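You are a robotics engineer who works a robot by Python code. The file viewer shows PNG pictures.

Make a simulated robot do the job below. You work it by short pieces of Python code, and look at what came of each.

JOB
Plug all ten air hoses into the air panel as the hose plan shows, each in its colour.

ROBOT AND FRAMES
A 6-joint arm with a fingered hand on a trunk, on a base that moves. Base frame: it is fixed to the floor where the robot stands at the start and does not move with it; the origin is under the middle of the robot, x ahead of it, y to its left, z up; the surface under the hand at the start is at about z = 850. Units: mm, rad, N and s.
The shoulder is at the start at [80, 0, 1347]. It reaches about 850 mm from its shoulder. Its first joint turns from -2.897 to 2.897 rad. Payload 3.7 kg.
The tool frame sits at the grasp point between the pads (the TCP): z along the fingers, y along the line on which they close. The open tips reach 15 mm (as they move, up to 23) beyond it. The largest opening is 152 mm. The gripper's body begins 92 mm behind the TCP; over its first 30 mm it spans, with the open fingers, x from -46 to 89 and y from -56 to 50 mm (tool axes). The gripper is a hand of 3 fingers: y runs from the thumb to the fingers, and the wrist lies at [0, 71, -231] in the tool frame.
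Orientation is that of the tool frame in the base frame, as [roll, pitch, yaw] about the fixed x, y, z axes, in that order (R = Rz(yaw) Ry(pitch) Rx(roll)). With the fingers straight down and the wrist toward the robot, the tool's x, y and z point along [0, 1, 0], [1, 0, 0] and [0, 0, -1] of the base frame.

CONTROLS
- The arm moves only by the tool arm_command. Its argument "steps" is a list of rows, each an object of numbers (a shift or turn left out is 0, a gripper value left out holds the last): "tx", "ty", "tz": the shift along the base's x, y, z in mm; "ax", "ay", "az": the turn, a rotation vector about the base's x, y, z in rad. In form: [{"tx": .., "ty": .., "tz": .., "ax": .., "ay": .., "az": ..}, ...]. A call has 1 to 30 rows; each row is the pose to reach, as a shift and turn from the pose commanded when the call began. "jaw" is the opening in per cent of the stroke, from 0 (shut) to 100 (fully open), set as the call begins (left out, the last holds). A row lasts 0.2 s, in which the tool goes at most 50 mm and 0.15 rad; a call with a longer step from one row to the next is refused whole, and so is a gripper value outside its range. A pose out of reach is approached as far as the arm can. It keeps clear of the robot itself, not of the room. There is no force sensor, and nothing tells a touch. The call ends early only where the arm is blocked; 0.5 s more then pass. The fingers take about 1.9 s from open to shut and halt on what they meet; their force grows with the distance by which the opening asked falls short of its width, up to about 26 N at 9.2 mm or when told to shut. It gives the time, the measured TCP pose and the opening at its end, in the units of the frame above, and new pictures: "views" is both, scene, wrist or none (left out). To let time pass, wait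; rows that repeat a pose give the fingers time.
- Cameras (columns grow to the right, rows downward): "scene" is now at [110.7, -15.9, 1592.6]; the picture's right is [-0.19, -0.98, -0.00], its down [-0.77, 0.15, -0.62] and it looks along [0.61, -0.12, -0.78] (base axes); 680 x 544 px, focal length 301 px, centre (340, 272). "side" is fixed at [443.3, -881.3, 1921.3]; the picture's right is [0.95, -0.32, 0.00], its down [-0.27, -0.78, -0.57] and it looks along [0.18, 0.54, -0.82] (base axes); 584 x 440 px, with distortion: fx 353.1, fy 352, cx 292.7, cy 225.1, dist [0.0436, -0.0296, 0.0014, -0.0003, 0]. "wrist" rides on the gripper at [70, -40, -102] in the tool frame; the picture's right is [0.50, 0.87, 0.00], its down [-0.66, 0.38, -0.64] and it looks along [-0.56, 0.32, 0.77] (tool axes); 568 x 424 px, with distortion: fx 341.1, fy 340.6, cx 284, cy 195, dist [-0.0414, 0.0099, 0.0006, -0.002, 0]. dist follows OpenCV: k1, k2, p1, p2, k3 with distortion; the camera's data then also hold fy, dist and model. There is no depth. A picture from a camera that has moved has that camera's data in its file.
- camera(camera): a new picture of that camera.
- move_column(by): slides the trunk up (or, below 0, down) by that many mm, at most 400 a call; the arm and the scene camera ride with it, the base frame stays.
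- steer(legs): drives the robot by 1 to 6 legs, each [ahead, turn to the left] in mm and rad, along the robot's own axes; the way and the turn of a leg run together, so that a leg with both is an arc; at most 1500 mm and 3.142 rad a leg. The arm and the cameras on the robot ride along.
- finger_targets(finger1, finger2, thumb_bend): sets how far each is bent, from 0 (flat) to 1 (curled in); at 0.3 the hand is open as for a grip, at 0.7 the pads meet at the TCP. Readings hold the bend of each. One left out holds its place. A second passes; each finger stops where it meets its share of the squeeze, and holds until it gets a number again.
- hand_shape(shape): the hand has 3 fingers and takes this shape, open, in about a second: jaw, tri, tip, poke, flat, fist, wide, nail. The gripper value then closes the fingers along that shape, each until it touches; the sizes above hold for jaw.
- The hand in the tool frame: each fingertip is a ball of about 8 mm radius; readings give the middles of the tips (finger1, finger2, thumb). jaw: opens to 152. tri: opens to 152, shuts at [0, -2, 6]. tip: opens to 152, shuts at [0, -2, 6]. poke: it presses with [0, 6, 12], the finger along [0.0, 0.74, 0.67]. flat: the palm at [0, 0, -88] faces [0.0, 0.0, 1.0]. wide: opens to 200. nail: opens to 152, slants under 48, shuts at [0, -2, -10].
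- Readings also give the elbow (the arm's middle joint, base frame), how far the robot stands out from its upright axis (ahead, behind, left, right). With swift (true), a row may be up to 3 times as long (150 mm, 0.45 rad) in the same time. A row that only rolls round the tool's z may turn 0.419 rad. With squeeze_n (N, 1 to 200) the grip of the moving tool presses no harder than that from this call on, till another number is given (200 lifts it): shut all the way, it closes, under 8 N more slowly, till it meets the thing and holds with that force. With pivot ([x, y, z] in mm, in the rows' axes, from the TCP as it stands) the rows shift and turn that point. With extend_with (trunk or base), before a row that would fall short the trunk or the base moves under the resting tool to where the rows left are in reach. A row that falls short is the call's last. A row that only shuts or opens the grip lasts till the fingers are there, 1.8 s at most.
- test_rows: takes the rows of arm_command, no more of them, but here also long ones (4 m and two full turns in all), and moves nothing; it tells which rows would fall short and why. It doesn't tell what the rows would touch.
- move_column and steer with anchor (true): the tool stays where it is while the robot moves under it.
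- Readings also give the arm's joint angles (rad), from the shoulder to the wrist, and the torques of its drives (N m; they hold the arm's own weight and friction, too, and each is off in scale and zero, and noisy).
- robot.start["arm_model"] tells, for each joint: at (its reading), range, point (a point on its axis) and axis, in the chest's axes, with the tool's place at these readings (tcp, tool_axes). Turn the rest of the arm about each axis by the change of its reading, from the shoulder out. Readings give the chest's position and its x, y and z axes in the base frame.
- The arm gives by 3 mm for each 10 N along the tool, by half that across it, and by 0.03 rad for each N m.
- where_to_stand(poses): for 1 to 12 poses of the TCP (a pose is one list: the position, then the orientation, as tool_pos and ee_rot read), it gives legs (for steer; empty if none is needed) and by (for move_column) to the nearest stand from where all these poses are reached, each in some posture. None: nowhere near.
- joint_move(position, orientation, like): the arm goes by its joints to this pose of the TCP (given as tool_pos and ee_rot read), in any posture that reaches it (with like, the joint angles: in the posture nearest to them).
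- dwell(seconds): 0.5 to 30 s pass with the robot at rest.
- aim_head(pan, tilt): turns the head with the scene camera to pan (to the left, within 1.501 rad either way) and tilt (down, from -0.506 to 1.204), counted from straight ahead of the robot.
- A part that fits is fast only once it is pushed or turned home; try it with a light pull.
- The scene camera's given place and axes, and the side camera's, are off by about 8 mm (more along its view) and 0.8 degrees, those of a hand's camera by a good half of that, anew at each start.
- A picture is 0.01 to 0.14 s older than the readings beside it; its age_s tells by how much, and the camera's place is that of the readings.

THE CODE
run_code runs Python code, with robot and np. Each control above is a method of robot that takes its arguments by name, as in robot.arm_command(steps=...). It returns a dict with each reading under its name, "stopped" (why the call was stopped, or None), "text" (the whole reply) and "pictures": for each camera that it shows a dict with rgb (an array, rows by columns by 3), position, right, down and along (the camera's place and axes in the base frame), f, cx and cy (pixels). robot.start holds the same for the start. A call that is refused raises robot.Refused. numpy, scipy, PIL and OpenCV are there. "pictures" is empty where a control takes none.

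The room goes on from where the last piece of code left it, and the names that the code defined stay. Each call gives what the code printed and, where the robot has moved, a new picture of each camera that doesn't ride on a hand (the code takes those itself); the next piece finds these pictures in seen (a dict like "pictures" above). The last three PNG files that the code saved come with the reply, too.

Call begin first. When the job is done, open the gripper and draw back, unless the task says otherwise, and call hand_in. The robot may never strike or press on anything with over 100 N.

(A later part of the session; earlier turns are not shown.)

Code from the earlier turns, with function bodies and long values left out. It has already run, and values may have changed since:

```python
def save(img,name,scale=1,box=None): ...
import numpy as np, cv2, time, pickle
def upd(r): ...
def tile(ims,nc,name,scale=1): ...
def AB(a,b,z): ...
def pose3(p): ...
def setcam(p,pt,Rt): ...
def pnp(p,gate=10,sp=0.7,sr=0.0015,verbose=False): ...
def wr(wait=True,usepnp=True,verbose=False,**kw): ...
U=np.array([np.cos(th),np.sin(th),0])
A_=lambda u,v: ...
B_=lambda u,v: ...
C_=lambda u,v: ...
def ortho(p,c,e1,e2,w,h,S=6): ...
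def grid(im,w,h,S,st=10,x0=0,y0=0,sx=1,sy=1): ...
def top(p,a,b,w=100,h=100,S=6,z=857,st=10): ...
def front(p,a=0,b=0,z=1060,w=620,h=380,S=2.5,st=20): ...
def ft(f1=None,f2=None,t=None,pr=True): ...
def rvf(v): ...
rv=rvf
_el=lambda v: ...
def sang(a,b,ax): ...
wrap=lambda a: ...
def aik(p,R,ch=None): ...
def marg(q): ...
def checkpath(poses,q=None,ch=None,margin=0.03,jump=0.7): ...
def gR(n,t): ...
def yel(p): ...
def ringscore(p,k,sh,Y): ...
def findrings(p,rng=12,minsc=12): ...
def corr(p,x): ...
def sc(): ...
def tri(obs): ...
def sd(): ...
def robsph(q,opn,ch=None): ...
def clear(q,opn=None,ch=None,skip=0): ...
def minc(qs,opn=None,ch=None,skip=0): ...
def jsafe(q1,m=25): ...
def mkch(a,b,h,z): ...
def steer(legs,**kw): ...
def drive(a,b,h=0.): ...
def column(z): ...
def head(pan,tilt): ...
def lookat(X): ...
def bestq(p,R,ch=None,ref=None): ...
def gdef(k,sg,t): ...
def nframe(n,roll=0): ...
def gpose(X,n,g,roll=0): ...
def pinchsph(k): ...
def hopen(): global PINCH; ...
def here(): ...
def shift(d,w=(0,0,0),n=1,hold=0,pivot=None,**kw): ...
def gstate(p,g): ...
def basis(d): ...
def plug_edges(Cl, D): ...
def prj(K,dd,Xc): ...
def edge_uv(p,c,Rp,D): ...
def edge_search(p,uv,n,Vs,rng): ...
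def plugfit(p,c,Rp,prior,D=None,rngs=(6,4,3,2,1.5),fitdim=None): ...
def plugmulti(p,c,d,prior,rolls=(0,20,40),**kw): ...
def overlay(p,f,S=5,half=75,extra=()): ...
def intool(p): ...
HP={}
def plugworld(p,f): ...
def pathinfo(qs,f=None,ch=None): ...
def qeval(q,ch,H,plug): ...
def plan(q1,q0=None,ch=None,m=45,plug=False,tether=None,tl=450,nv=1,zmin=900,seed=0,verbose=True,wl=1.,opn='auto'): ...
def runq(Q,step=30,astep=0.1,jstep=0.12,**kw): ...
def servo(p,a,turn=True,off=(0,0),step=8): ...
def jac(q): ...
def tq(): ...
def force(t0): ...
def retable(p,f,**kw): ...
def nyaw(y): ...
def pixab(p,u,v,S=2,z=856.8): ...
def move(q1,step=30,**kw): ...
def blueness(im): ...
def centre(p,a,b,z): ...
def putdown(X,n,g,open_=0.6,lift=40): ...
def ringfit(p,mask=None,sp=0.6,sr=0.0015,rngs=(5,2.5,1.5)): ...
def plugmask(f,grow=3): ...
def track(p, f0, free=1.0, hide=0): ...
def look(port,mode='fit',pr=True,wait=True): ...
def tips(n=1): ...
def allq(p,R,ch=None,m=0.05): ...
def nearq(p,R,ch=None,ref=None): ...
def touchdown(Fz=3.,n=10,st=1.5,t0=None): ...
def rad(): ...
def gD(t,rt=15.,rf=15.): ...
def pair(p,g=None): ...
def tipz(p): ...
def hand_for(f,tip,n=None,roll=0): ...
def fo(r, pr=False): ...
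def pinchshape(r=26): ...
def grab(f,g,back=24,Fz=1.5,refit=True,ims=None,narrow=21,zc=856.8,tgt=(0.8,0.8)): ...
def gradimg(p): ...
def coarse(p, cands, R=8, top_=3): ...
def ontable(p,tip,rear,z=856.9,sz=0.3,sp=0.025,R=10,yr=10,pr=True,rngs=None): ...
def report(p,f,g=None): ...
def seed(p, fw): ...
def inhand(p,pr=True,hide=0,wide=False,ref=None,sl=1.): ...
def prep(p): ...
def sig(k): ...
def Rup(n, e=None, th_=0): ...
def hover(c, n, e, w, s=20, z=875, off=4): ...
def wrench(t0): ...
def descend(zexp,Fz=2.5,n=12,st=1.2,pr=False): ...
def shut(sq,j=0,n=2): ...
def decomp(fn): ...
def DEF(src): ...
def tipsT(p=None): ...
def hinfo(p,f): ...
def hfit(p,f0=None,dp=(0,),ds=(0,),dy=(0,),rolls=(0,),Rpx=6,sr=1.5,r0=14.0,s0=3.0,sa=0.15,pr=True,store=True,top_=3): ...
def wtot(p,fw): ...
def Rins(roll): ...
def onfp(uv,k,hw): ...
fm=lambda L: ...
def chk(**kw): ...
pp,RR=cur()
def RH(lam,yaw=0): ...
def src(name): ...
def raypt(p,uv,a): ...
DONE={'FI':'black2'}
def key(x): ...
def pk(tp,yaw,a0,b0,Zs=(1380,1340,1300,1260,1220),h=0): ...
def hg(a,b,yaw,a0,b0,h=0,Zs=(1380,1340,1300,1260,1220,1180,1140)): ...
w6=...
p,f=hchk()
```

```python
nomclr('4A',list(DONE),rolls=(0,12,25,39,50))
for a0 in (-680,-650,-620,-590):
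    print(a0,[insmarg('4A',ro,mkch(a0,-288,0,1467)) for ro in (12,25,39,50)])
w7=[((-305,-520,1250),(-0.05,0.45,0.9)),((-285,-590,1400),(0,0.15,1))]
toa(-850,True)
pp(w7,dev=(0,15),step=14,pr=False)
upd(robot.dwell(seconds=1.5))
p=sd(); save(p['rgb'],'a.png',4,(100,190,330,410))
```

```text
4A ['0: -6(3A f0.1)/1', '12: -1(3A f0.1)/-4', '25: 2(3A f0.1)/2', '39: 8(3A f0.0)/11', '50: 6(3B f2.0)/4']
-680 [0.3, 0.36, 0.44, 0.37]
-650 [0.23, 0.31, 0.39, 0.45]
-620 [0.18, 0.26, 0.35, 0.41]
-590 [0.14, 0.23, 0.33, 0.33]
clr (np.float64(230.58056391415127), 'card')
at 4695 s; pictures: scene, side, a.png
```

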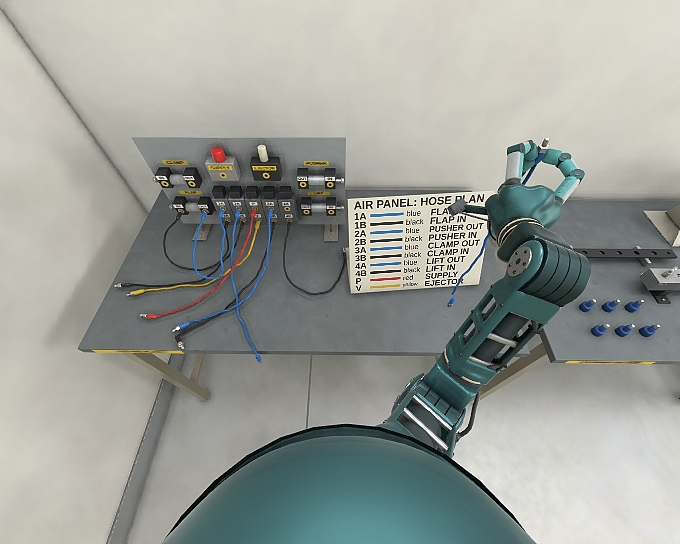

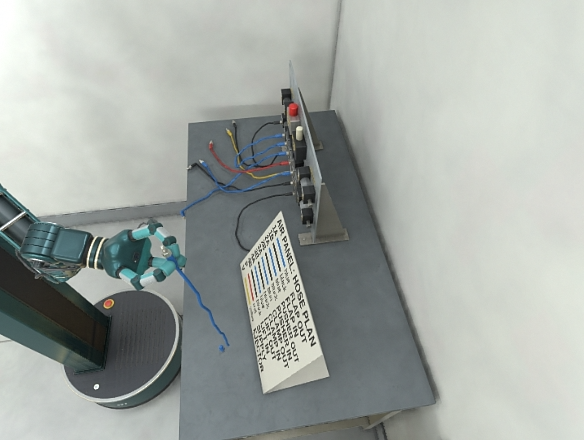

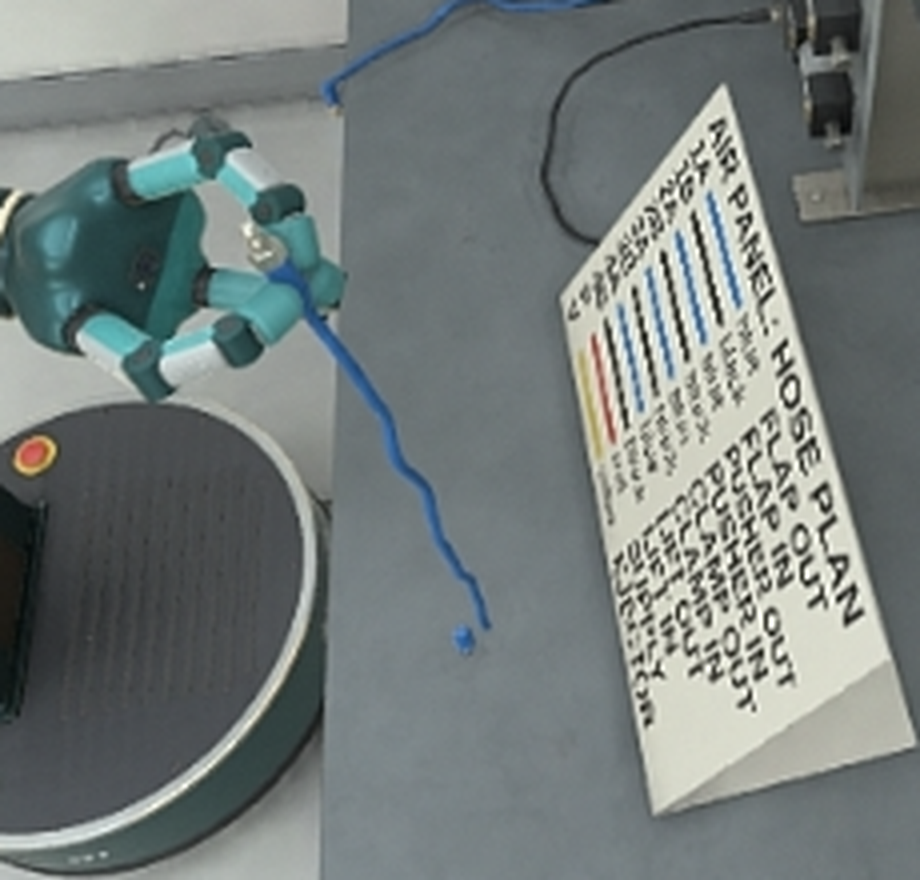

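```python
upd(robot.dwell(seconds=3))
p=sd(); i1=p['rgb'][315:375,195:255]; p2=sc(); i2=p2['rgb'][270:330,420:480]
tile([cv2.resize(i,None,fx=8,fy=8,interpolation=cv2.INTER_CUBIC) for i in (i1,i2)],2,'a.png',1.0)
```

```text
at 4701 s; pictures: scene, side, a.png
```

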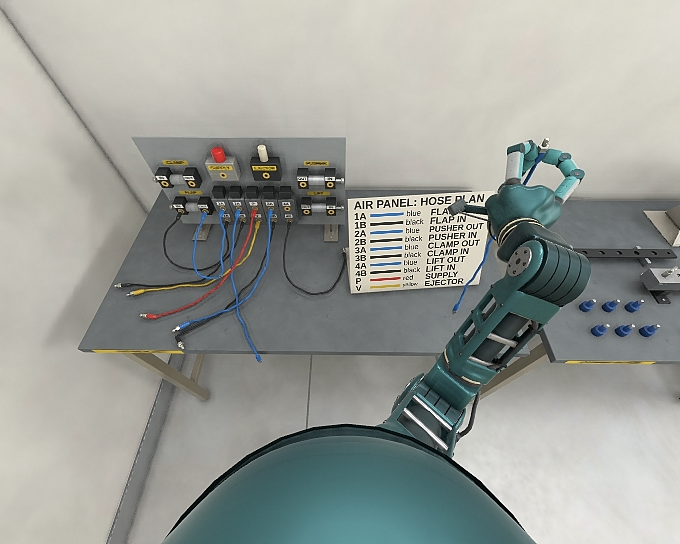

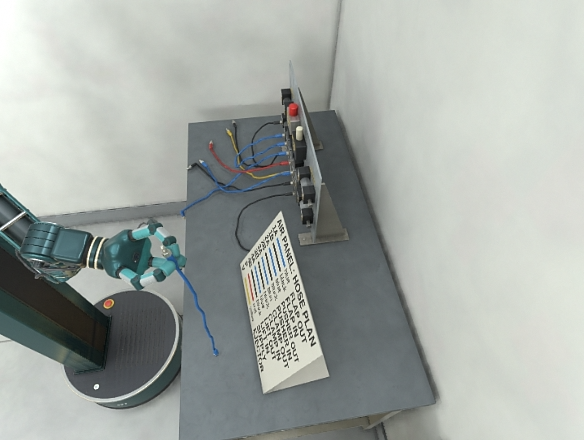

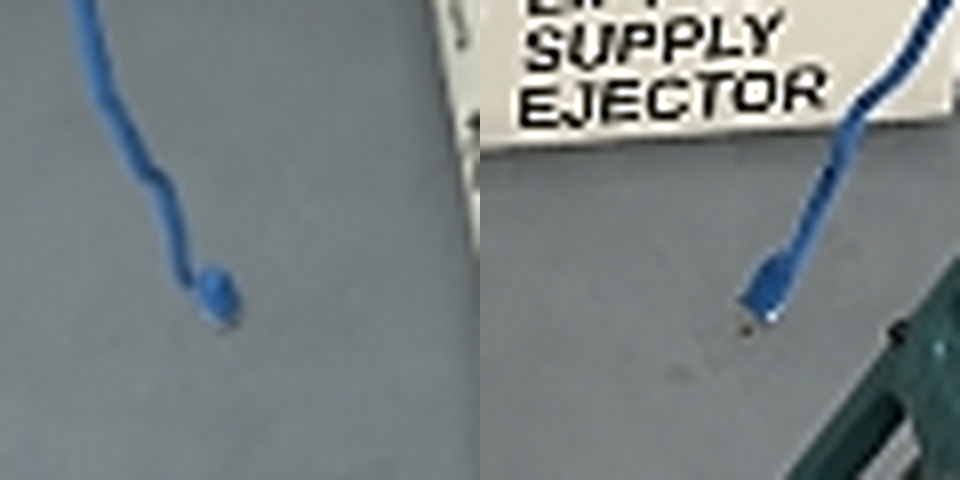

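```python
w8=[((-280,-540,1360),(0,0.25,1)),((-275,-410,1280),(0.1,0.5,0.85)),((-250,-280,1180),(0.3,0.6,0.7))]
pp(w8,dev=(0,15),step=14,pr=False)
toa(-740,True)
p=sd(); save(p['rgb'],'a.png',4,(100,140,330,400))
```

```text
clr (np.float64(166.25186203363535), 'card')
at 4714 s; pictures: scene, side, a.png
```

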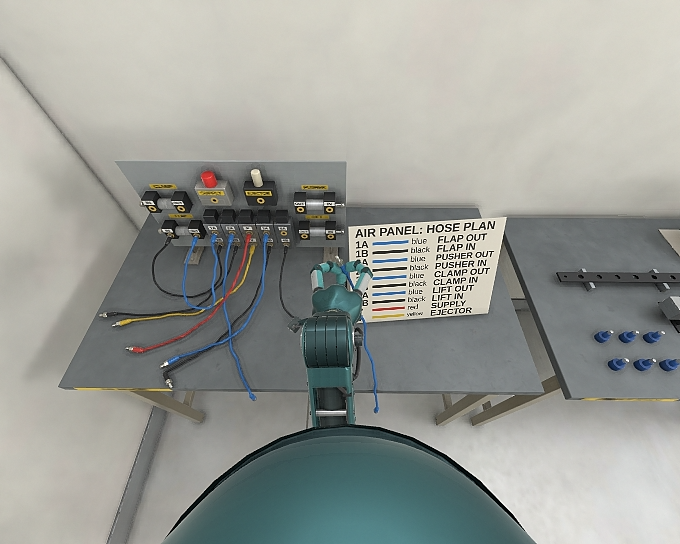

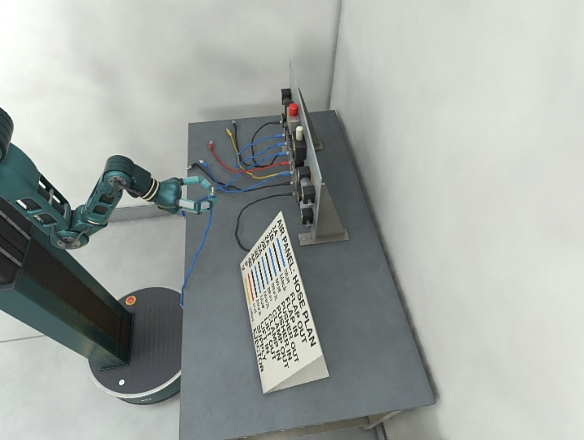

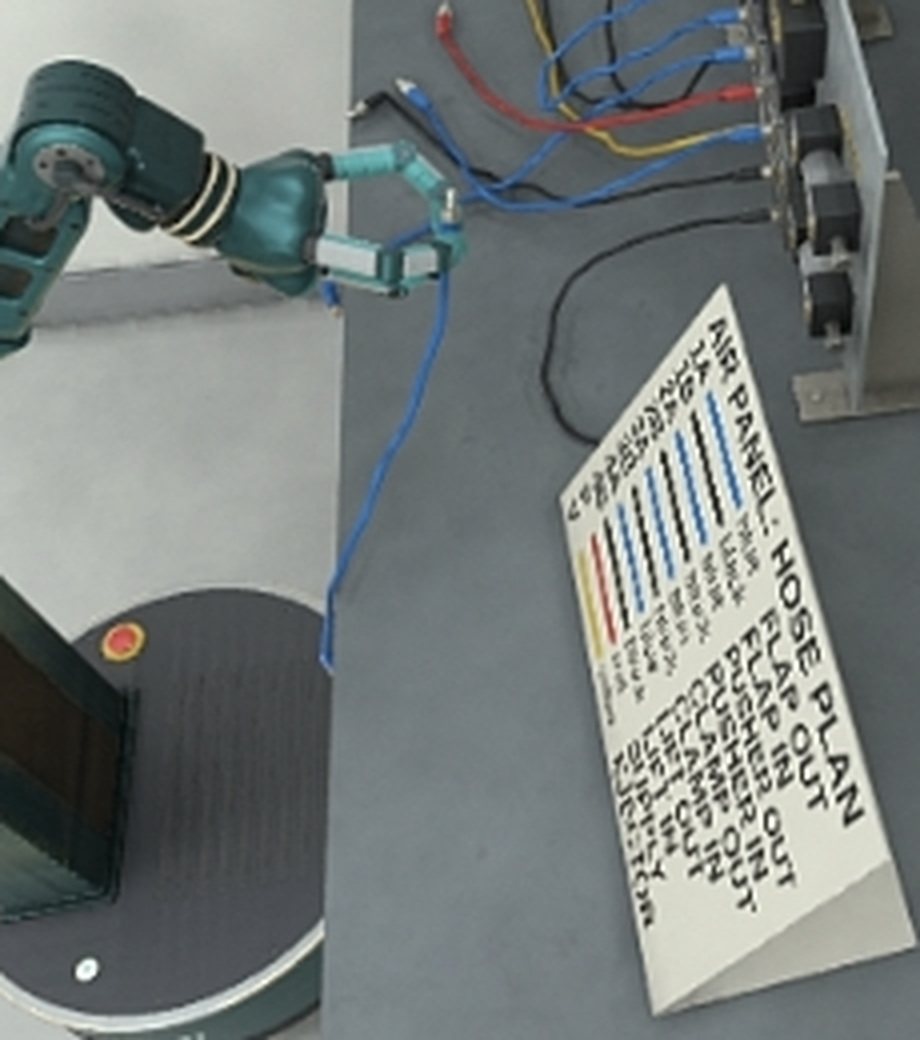

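```python
Rp=rv(U*np.radians(0))@RH(48,0)
w9=[((-170,-200,1190),(0.4,0.6,0.7)),((-115,-150,1140),(0.5,0.55,0.65))]
pp(w9,dev=(0,15),step=14,pr=False)
toa(-660,True)
jcarry(AB(-110,-122,1035),Rp,zmin=1000)
p,f=hchk(); save(p['rgb'],'b.png',1.2); zoomside()
```

```text
clr (np.float64(97.36199706241865), 'panel')
track [(-116, -150, 1139), (-111, -143, 1116), (-108, -137, 1095), (-107, -131, 1074), (-108, -126, 1054), (-110, -122, 1034)] clr 90 panel qm 0.08 self 168
hand: pivot 0.7 side 5.3 s 25.6 out 2.2 offw 4.8 | tips s [19.6 24.4 32.9] r [12.3  8.4 11.5] score 0.57 n 29 [0.95, 0.78, 0.57, 0.66]
at 4724 s; pictures: scene, side, b.png, z.png
```

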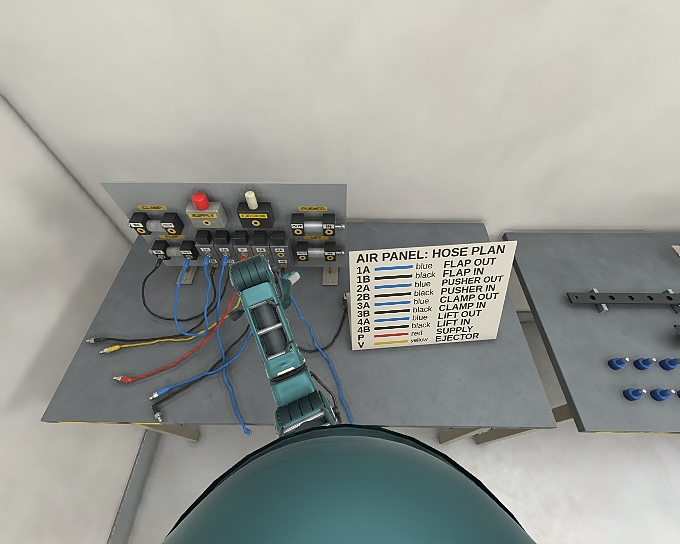

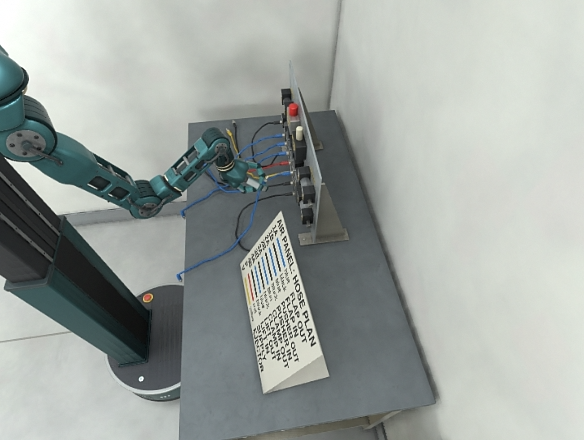

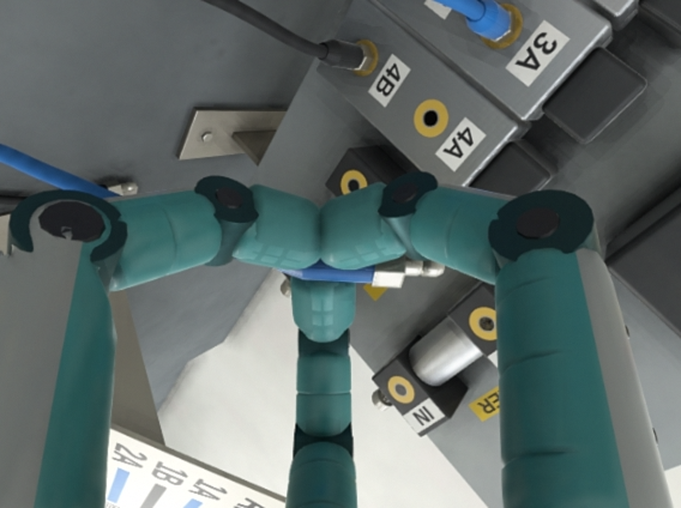

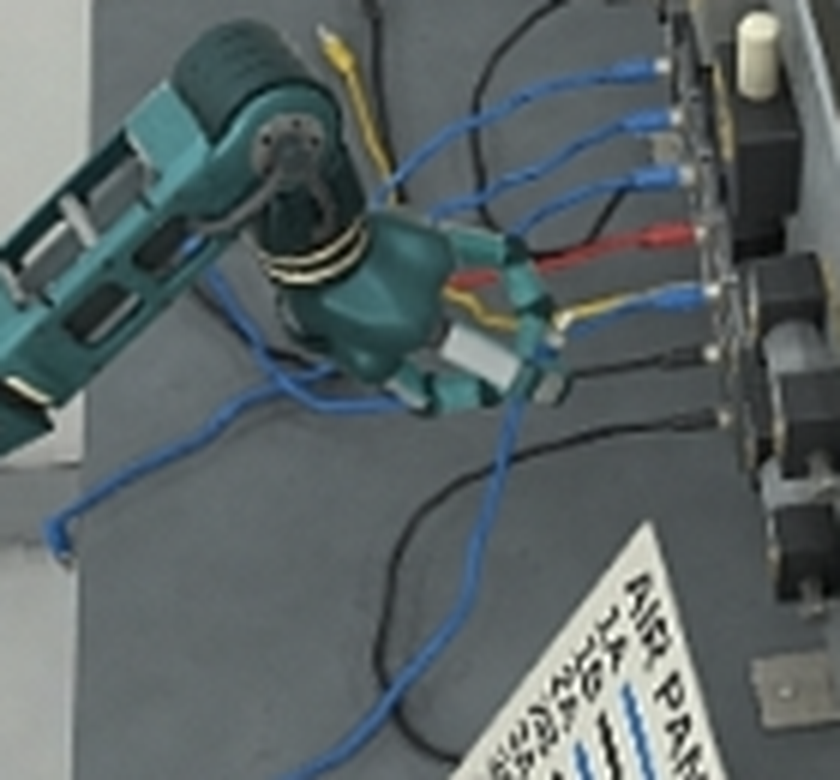

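```python
p,f=topinch(t=0.42); HP['f']=f
save(p['rgb'],'b.png',1.4)
```

```text
opening 4.9 [[6.1, 4.2, -11.0], [-14.3, 8.3, -7.7], [-0.1, -7.6, -10.7]]
{'thumb_bend': 0.42} bend [0.74, 0.71, 0.38] tips [[8.0, 4.9, -9.6], [-13.6, 8.1, -7.8], [-0.8, -53.5, 1.4]] open 44.4
pinch: phi -0.7 side 5.1 s 21.4 out 1.1 ox 0.2 gap 21.9 score 0.78
at 4727 s; pictures: scene, side, b.png
```

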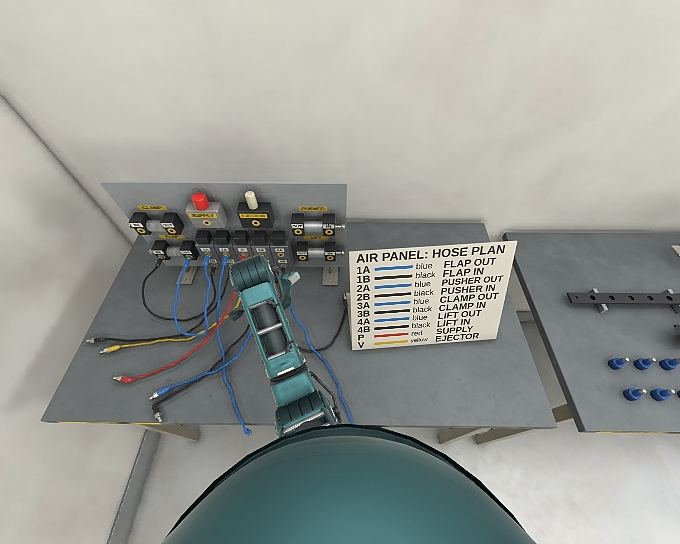

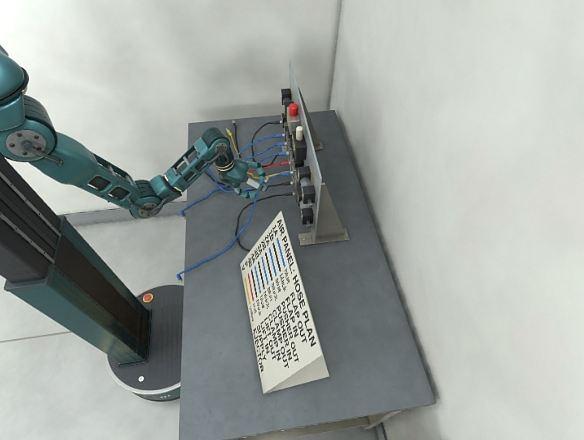

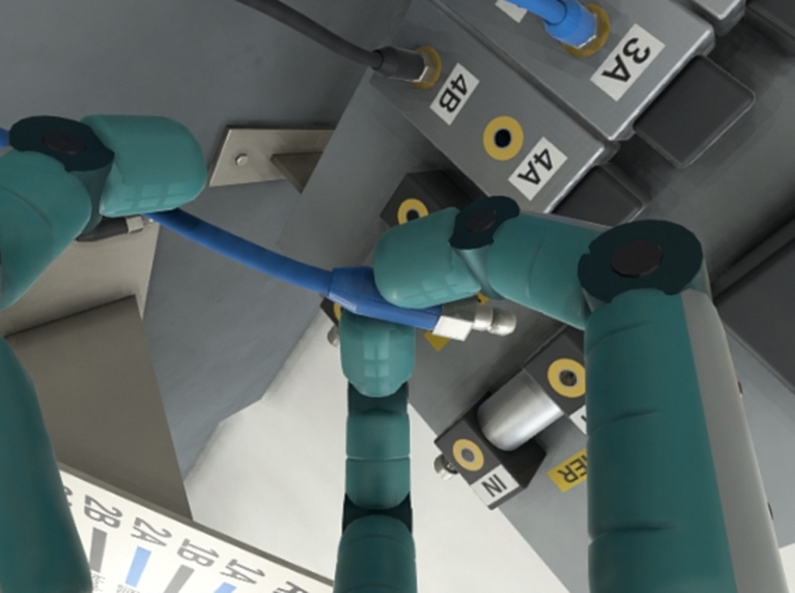

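```python
ft(t=0.27,pr=False)
ok=insert('4A',39,pinch=False); print(ok)
```

```text
pinch: phi -1.0 side 4.6 s 21.5 out 1.1 ox 0.4 gap 21.9 score 0.77
ent yaw -4.0 handa -4.0 plugs (np.float64(12.0), '3A', 'f0.1') qm 0.38 {}
fin yaw -1.0 handa -10.0 plugs (np.float64(5.7), '3B', 'f2.0') qm 0.54 {}
  ball [-6.   5.1 -1.2] yaw -19.5 pitch 27.8 phi 6.8 score 0.70 rings 104
  ball [-5.  -0.4 -0.3] yaw -19.7 pitch 27.6 phi 7.0 score 0.72 rings 99
  feed [-2.4 -0.3 -0.2] F [ 0.4 -0.3  0.1] phi 6.4 sd 5.2
  feed [-1.  -0.5 -0.6] F [ 0.9 -0.6  0.1] phi 7.0 sd 4.2
  feed [ 0.3 -0.4 -0.4] F [ 1.5 -1.   0.3] phi 8.8 sd 5.2
  feed [ 0.4 -0.4 -0.4] F [ 3.  -1.   0.9] phi 7.9 sd 4.9
in True
  arc [-26.5   8.1 -13. ] |30.6| th 35 F [ 3.3 -1.6  2.2] Fa 4.2 Fp 0.4 gap 21.7
  arc [-27.1   5.8 -12.4] |30.4| th 31 F [ 2.7 -2.3  2.9] Fa 4.2 Fp 1.8 gap 23.7
  arc [-27.5   4.6 -11.7] |30.2| th 29 F [ 2.2 -2.4  2.8] Fa 3.6 Fp 2.2 gap 23.7
  arc [-28.6   3.9  -9.9] |30.5| th 25 F [ 4.1 -1.4  1. ] Fa 4.3 Fp 1.0 gap 24.1
  arc [-29.2   3.   -8. ] |30.5| th 21 F [ 3.9 -1.3  2. ] Fa 4.5 Fp 0.8 gap 23.6
  arc [-29.5   2.4  -7.2] |30.4| th 20 F [ 3.5 -2.7  2.4] Fa 4.4 Fp 2.4 gap 22.8
  arc [-29.8   1.3  -5. ] |30.3| th 15 F [ 3.5 -3.   3. ] Fa 4.4 Fp 3.3 gap 22.8
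  arc [-29.7  -1.1  -3.3] |29.9| th 11 F [ 5.2 -1.7  1.9] Fa 5.5 Fp 1.8 gap 24.4
  arc [-28.5  -1.5  -2.3] |28.7| th 9 F [ 5.3 -2.1  2. ] Fa 5.6 Fp 2.4 gap 24.6
  arc [-28.5  -2.5  -1.6] |28.6| th 8 F [ 5.5 -2.5  2.2] Fa 5.7 Fp 3.0 gap 23.6
pinch [-27.8  -1.9  -2.4] dep 7.0 F [ 6.4 -1.2  1.4] gap 23.6
True
at 4760 s; pictures: scene, side, a.png, c.png, d.png
```

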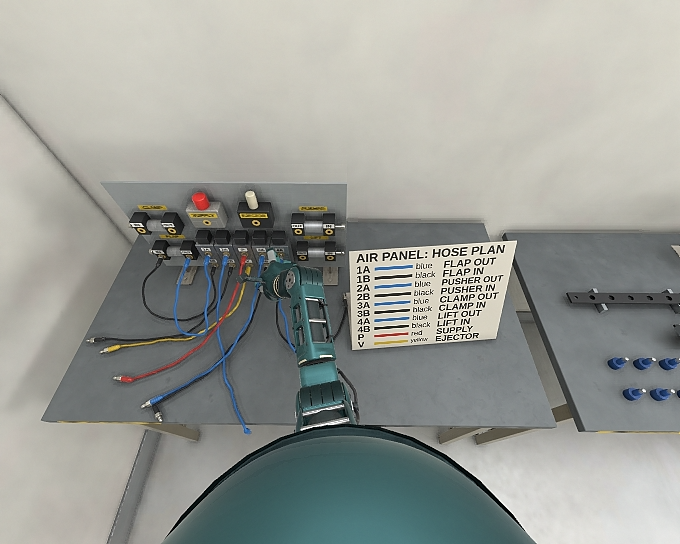

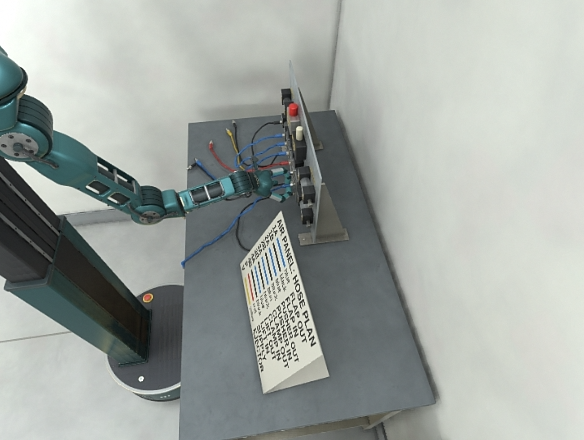

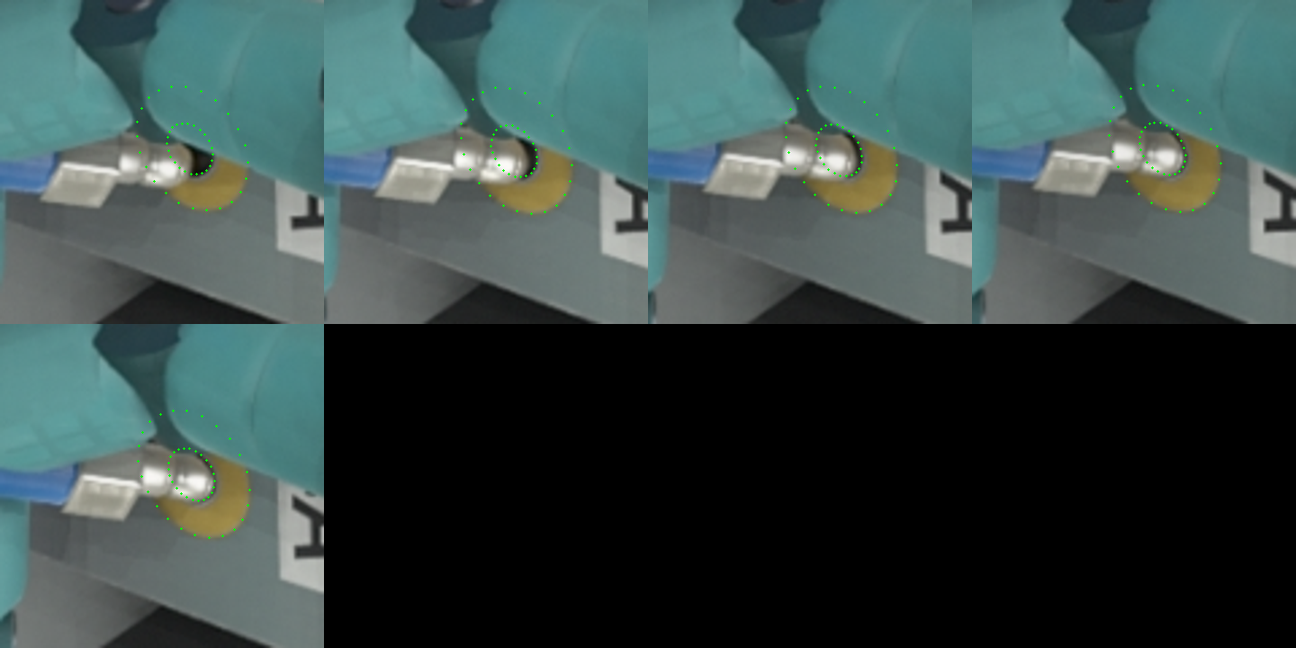

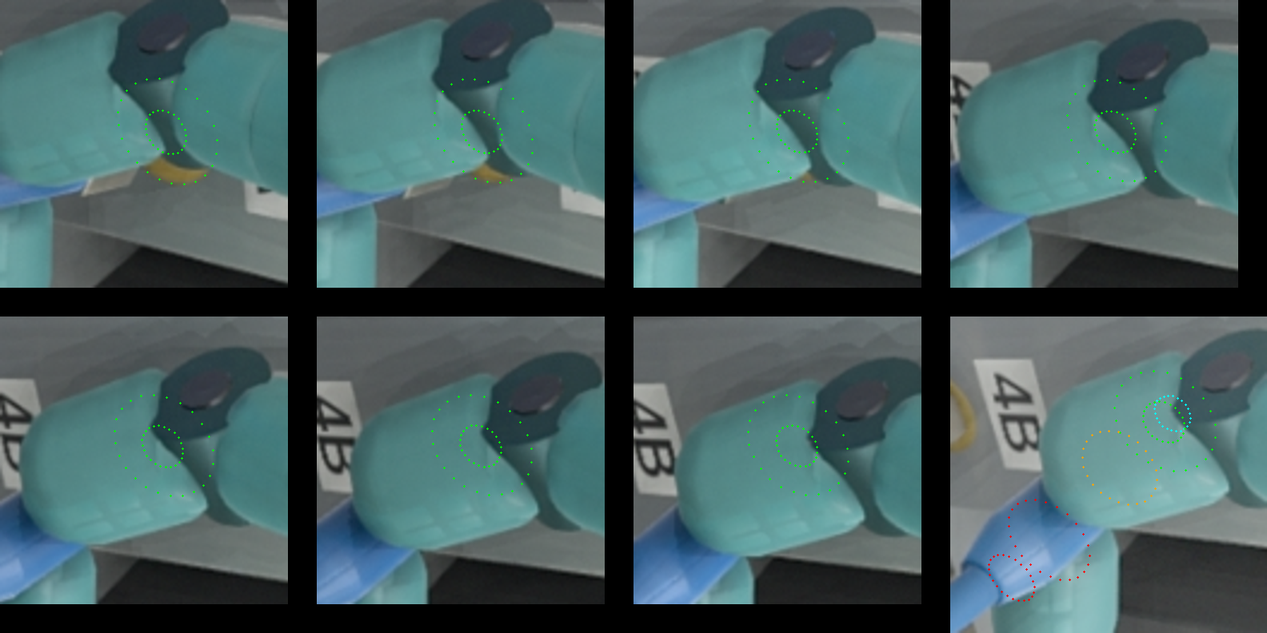

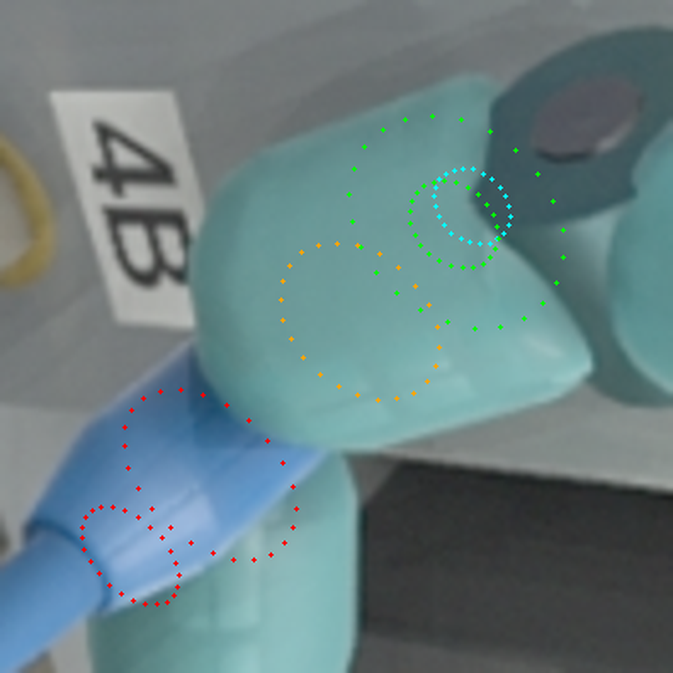

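```python
finish((-1.9,0.2))
```

```text
pinch [-27.8  -1.9  -2.4] dep 7.0 F [ 6.4 -1.1  1.3] gap 23.6
pinch [-25.9  -1.6   0.2] dep 9.0 F [5.2 0.3 2. ] gap 24.8
pinch [-25.1  -1.7  -0.2] dep 9.8 F [ 7.2 -1.2  2.4] gap 24.0
pinch [-25.2  -2.   -0.5] dep 9.6 F [10.  -0.8  2.3] gap 24.8
pinch [-24.5  -2.   -0.5] dep 10.4 F [12.4 -0.4  2.4] gap 24.8
pinch [-23.7  -2.7   0.7] dep 11.2 F [14.6  0.7  2.8] gap 24.5
pinch [-23.4  -2.8   0.2] dep 11.5 F [16.9  1.   2.2] gap 25.4
pinch [-22.7  -2.7  -0.1] dep 12.1 F [18.3  0.9  2.3] gap 25.4
pinch [-22.3  -2.5  -0.4] dep 12.6 F [21.3  1.3  2. ] gap 25.2
pinch [-22.1  -2.7  -0.1] dep 12.8 F [21.8 -0.   4.3] gap 25.2
pinch [-22.   -2.9   0.2] dep 12.9 F [21.6 -0.6  6. ] gap 25.2
pinch [-21.9  -2.7   0. ] dep 13.0 F [22.3  1.2  3.2] gap 25.2
pinch [-21.5  -2.5  -0.3] dep 13.3 F [21.   3.1  1.4] gap 25.2
pinch [-21.5  -2.3  -0.4] dep 13.3 F [21.4  4.8  0.1] gap 25.2
pinch [-21.2  -2.4  -0.2] dep 13.7 F [21.4  3.9  3.4] gap 25.2
pinch [-21.3  -2.5  -0.1] dep 13.6 F [20.3 -0.6  2.3] gap 25.2
pinch [-21.2  -2.5  -0. ] dep 13.7 F [20.6  1.   3.3] gap 25.2
handa -5.4
click 0
at 4780 s; pictures: scene, side, a.png
```

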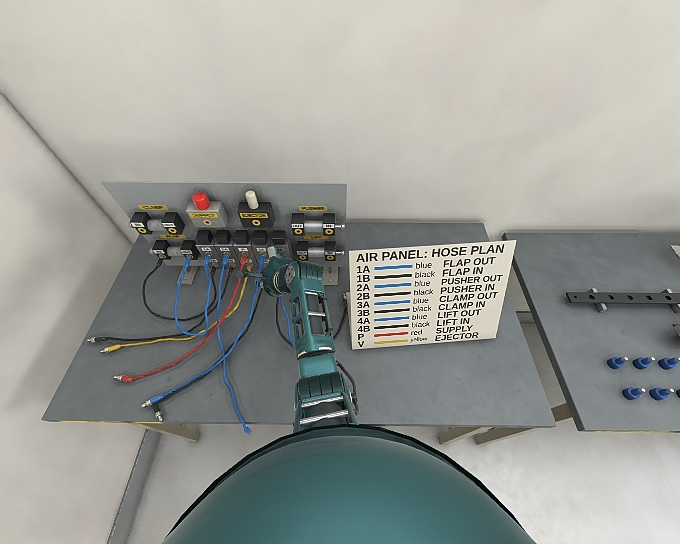

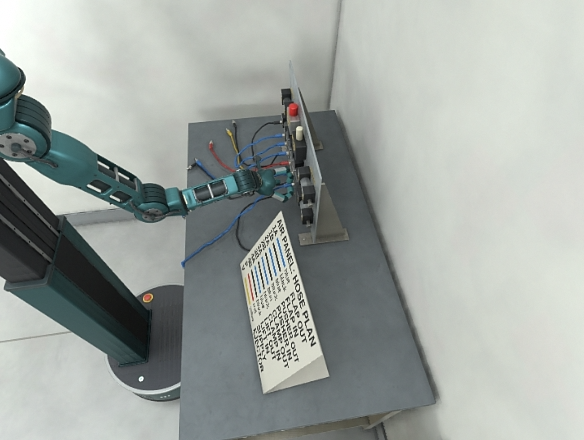

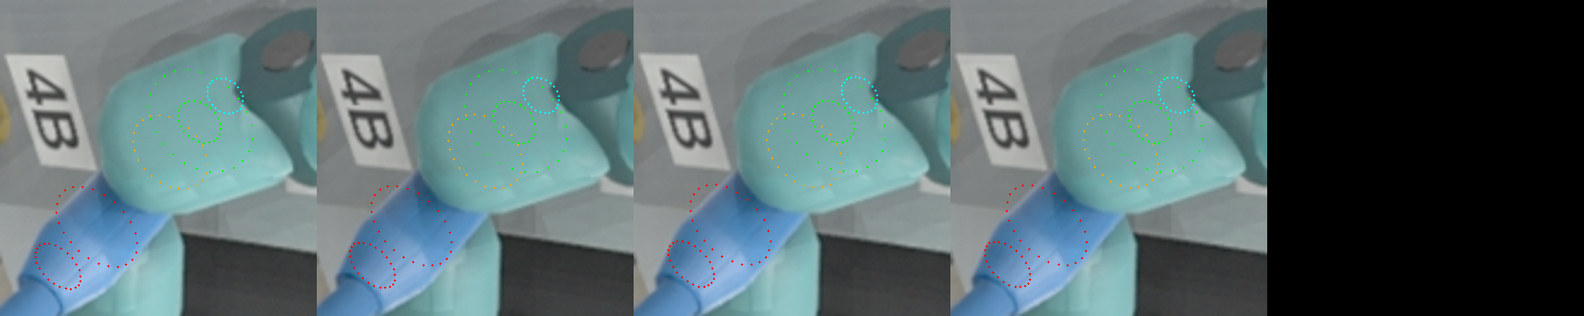

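```python
p,fs=letgo()
tile(seatview(p,['4A'],S=5),1,'a.png',1.0); save(p['rgb'],'b.png',1.3)
```

```text
4A depth 2.9 yaw -4.3 pitch -11.7 score 0.60 n 66
at 4787 s; pictures: scene, side, a.png, b.png
```

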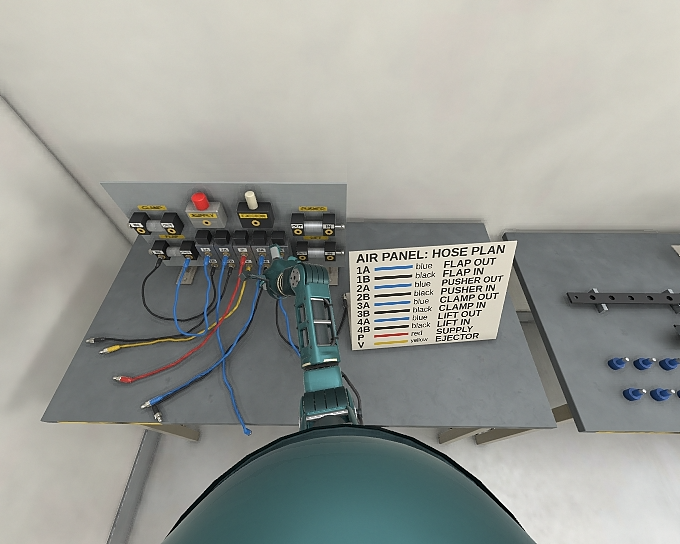

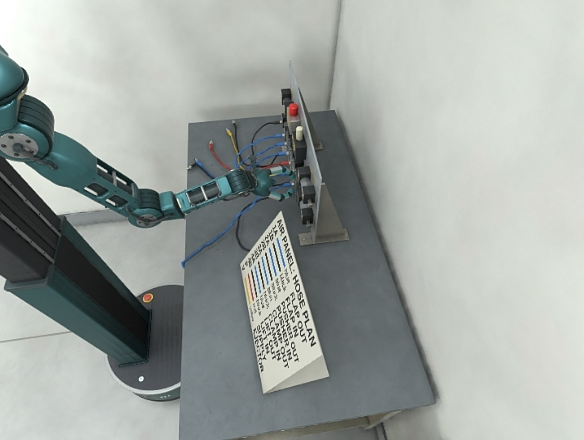

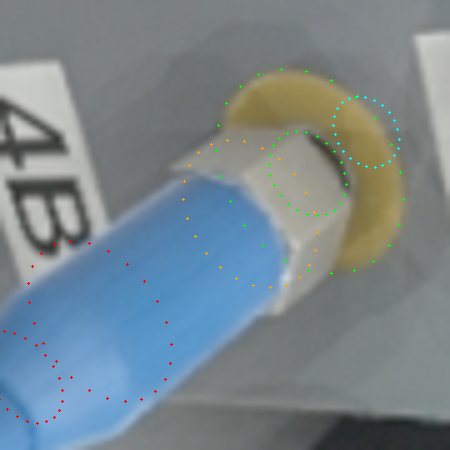

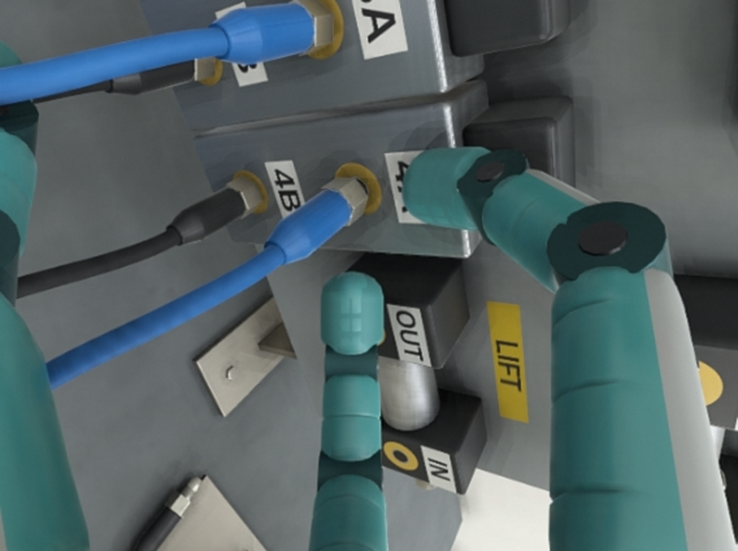

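```python
p=chuckon('4A',-25,3,4)
save(p['rgb'],'b.png',1.3); zoomside()
```

```text
err [ 0.7  1.8 -0.2]
err [-0.7 -0.3  0.2] rings 65
at 4800 s; pictures: scene, side, b.png, z.png
```

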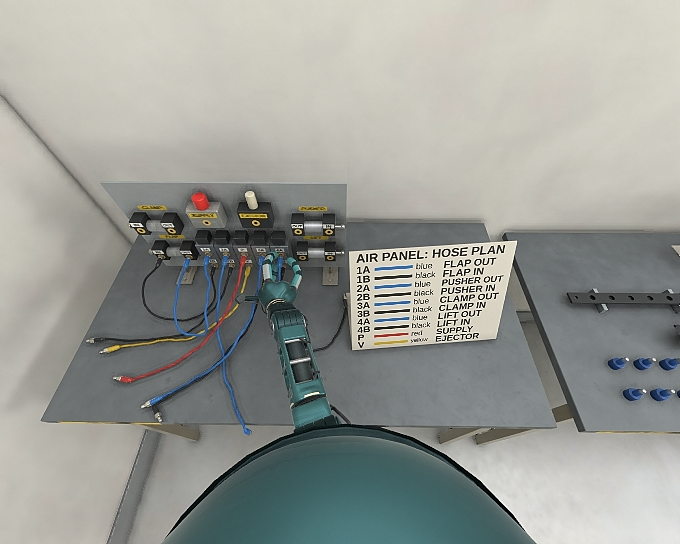

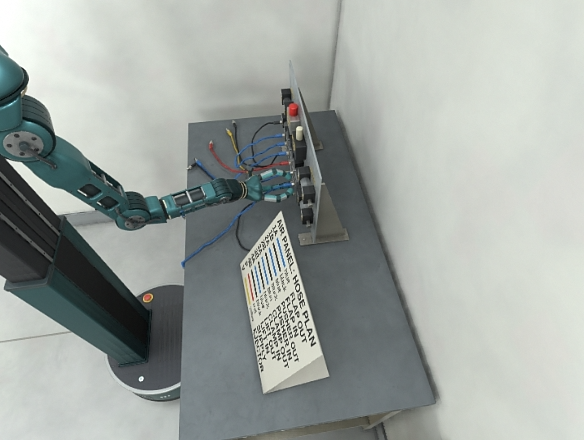

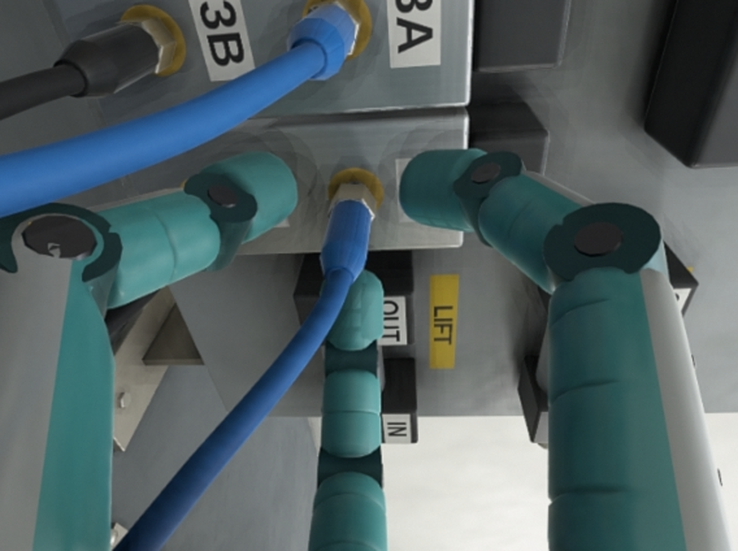

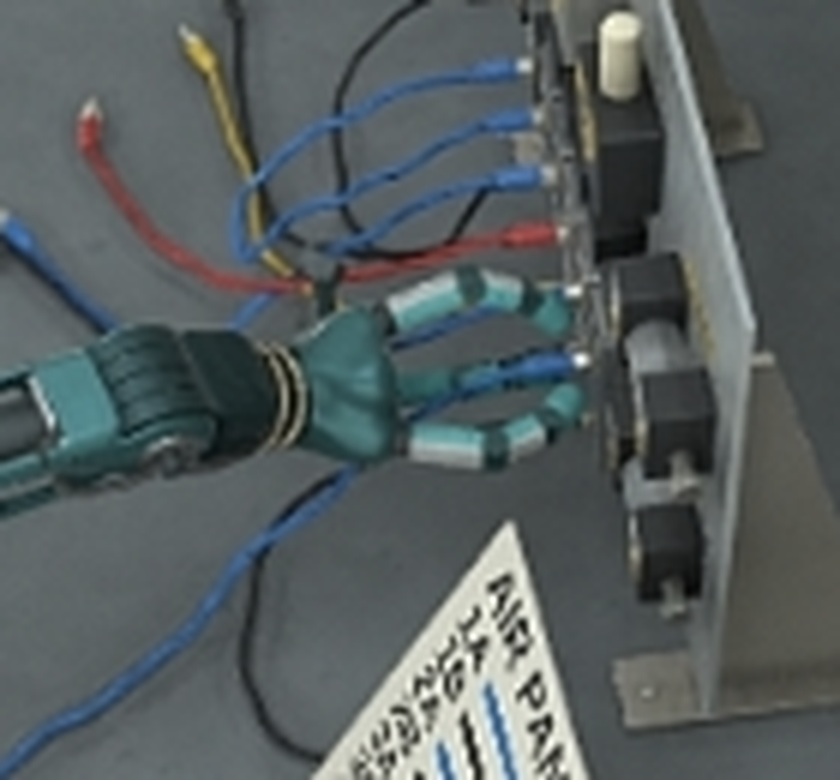

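```python
p,click,held=chuckpush('4A'); print(held)
```

```text
opening 9.3 [[10.0, 5.8, 6.7], [-10.9, 6.5, 5.8], [-0.5, -13.3, 6.0]]
opening 8.8 [[9.0, 5.3, 4.7], [-10.4, 6.0, 5.7], [0.5, -12.6, 6.2]]
tcp [-28.1  -0.1   0.1] F [-1.8 -0.4  0.3] r [10.4 12.  12.6] z [5. 6. 6.]
tcp [-27.2   0.1  -0.2] F [ 5.3 -0.3 -0.6] r [10.4 12.9 11.1] z [5. 5. 5.]
tcp [-26.8   0.2  -0.3] F [10.8  0.4 -1.4] r [10.4 12.9 11.1] z [5. 5. 5.]
tcp [-26.3   0.3  -0.6] F [18.1  0.8 -2.5] r [10.4 12.9 11.1] z [5. 5. 5.]
tcp [-22.8   0.2  -0.2] F [16.5 -0.3 -2. ] r [10.4 12.9 11.1] z [5. 5. 5.]
  click
tcp [-23.4   0.2  -0. ] F [ 3.4  0.2 -0.2] r [10.4 12.9 11.1] z [5. 5. 5.]
tcp [-23.8   0.1   0.1] F [ 0.8  0.7 -0.9] r [10.4 13.  11.9] z [5. 6. 6.]
tcp [-23.8   0.2   0. ] F [-3.   0.3 -0.2] r [10.4 13.  11.4] z [5. 6. 5.]
tcp [-23.9   0.2   0.1] F [-5.3 -0.1  0.1] r [10.4 13.  11.4] z [5. 6. 5.]
4A depth 11.6 yaw -1.2 pitch 0.9 score 0.54 n 68
held in pull: True
click 1
True
at 4820 s; pictures: scene, side, a.png, b.png
```

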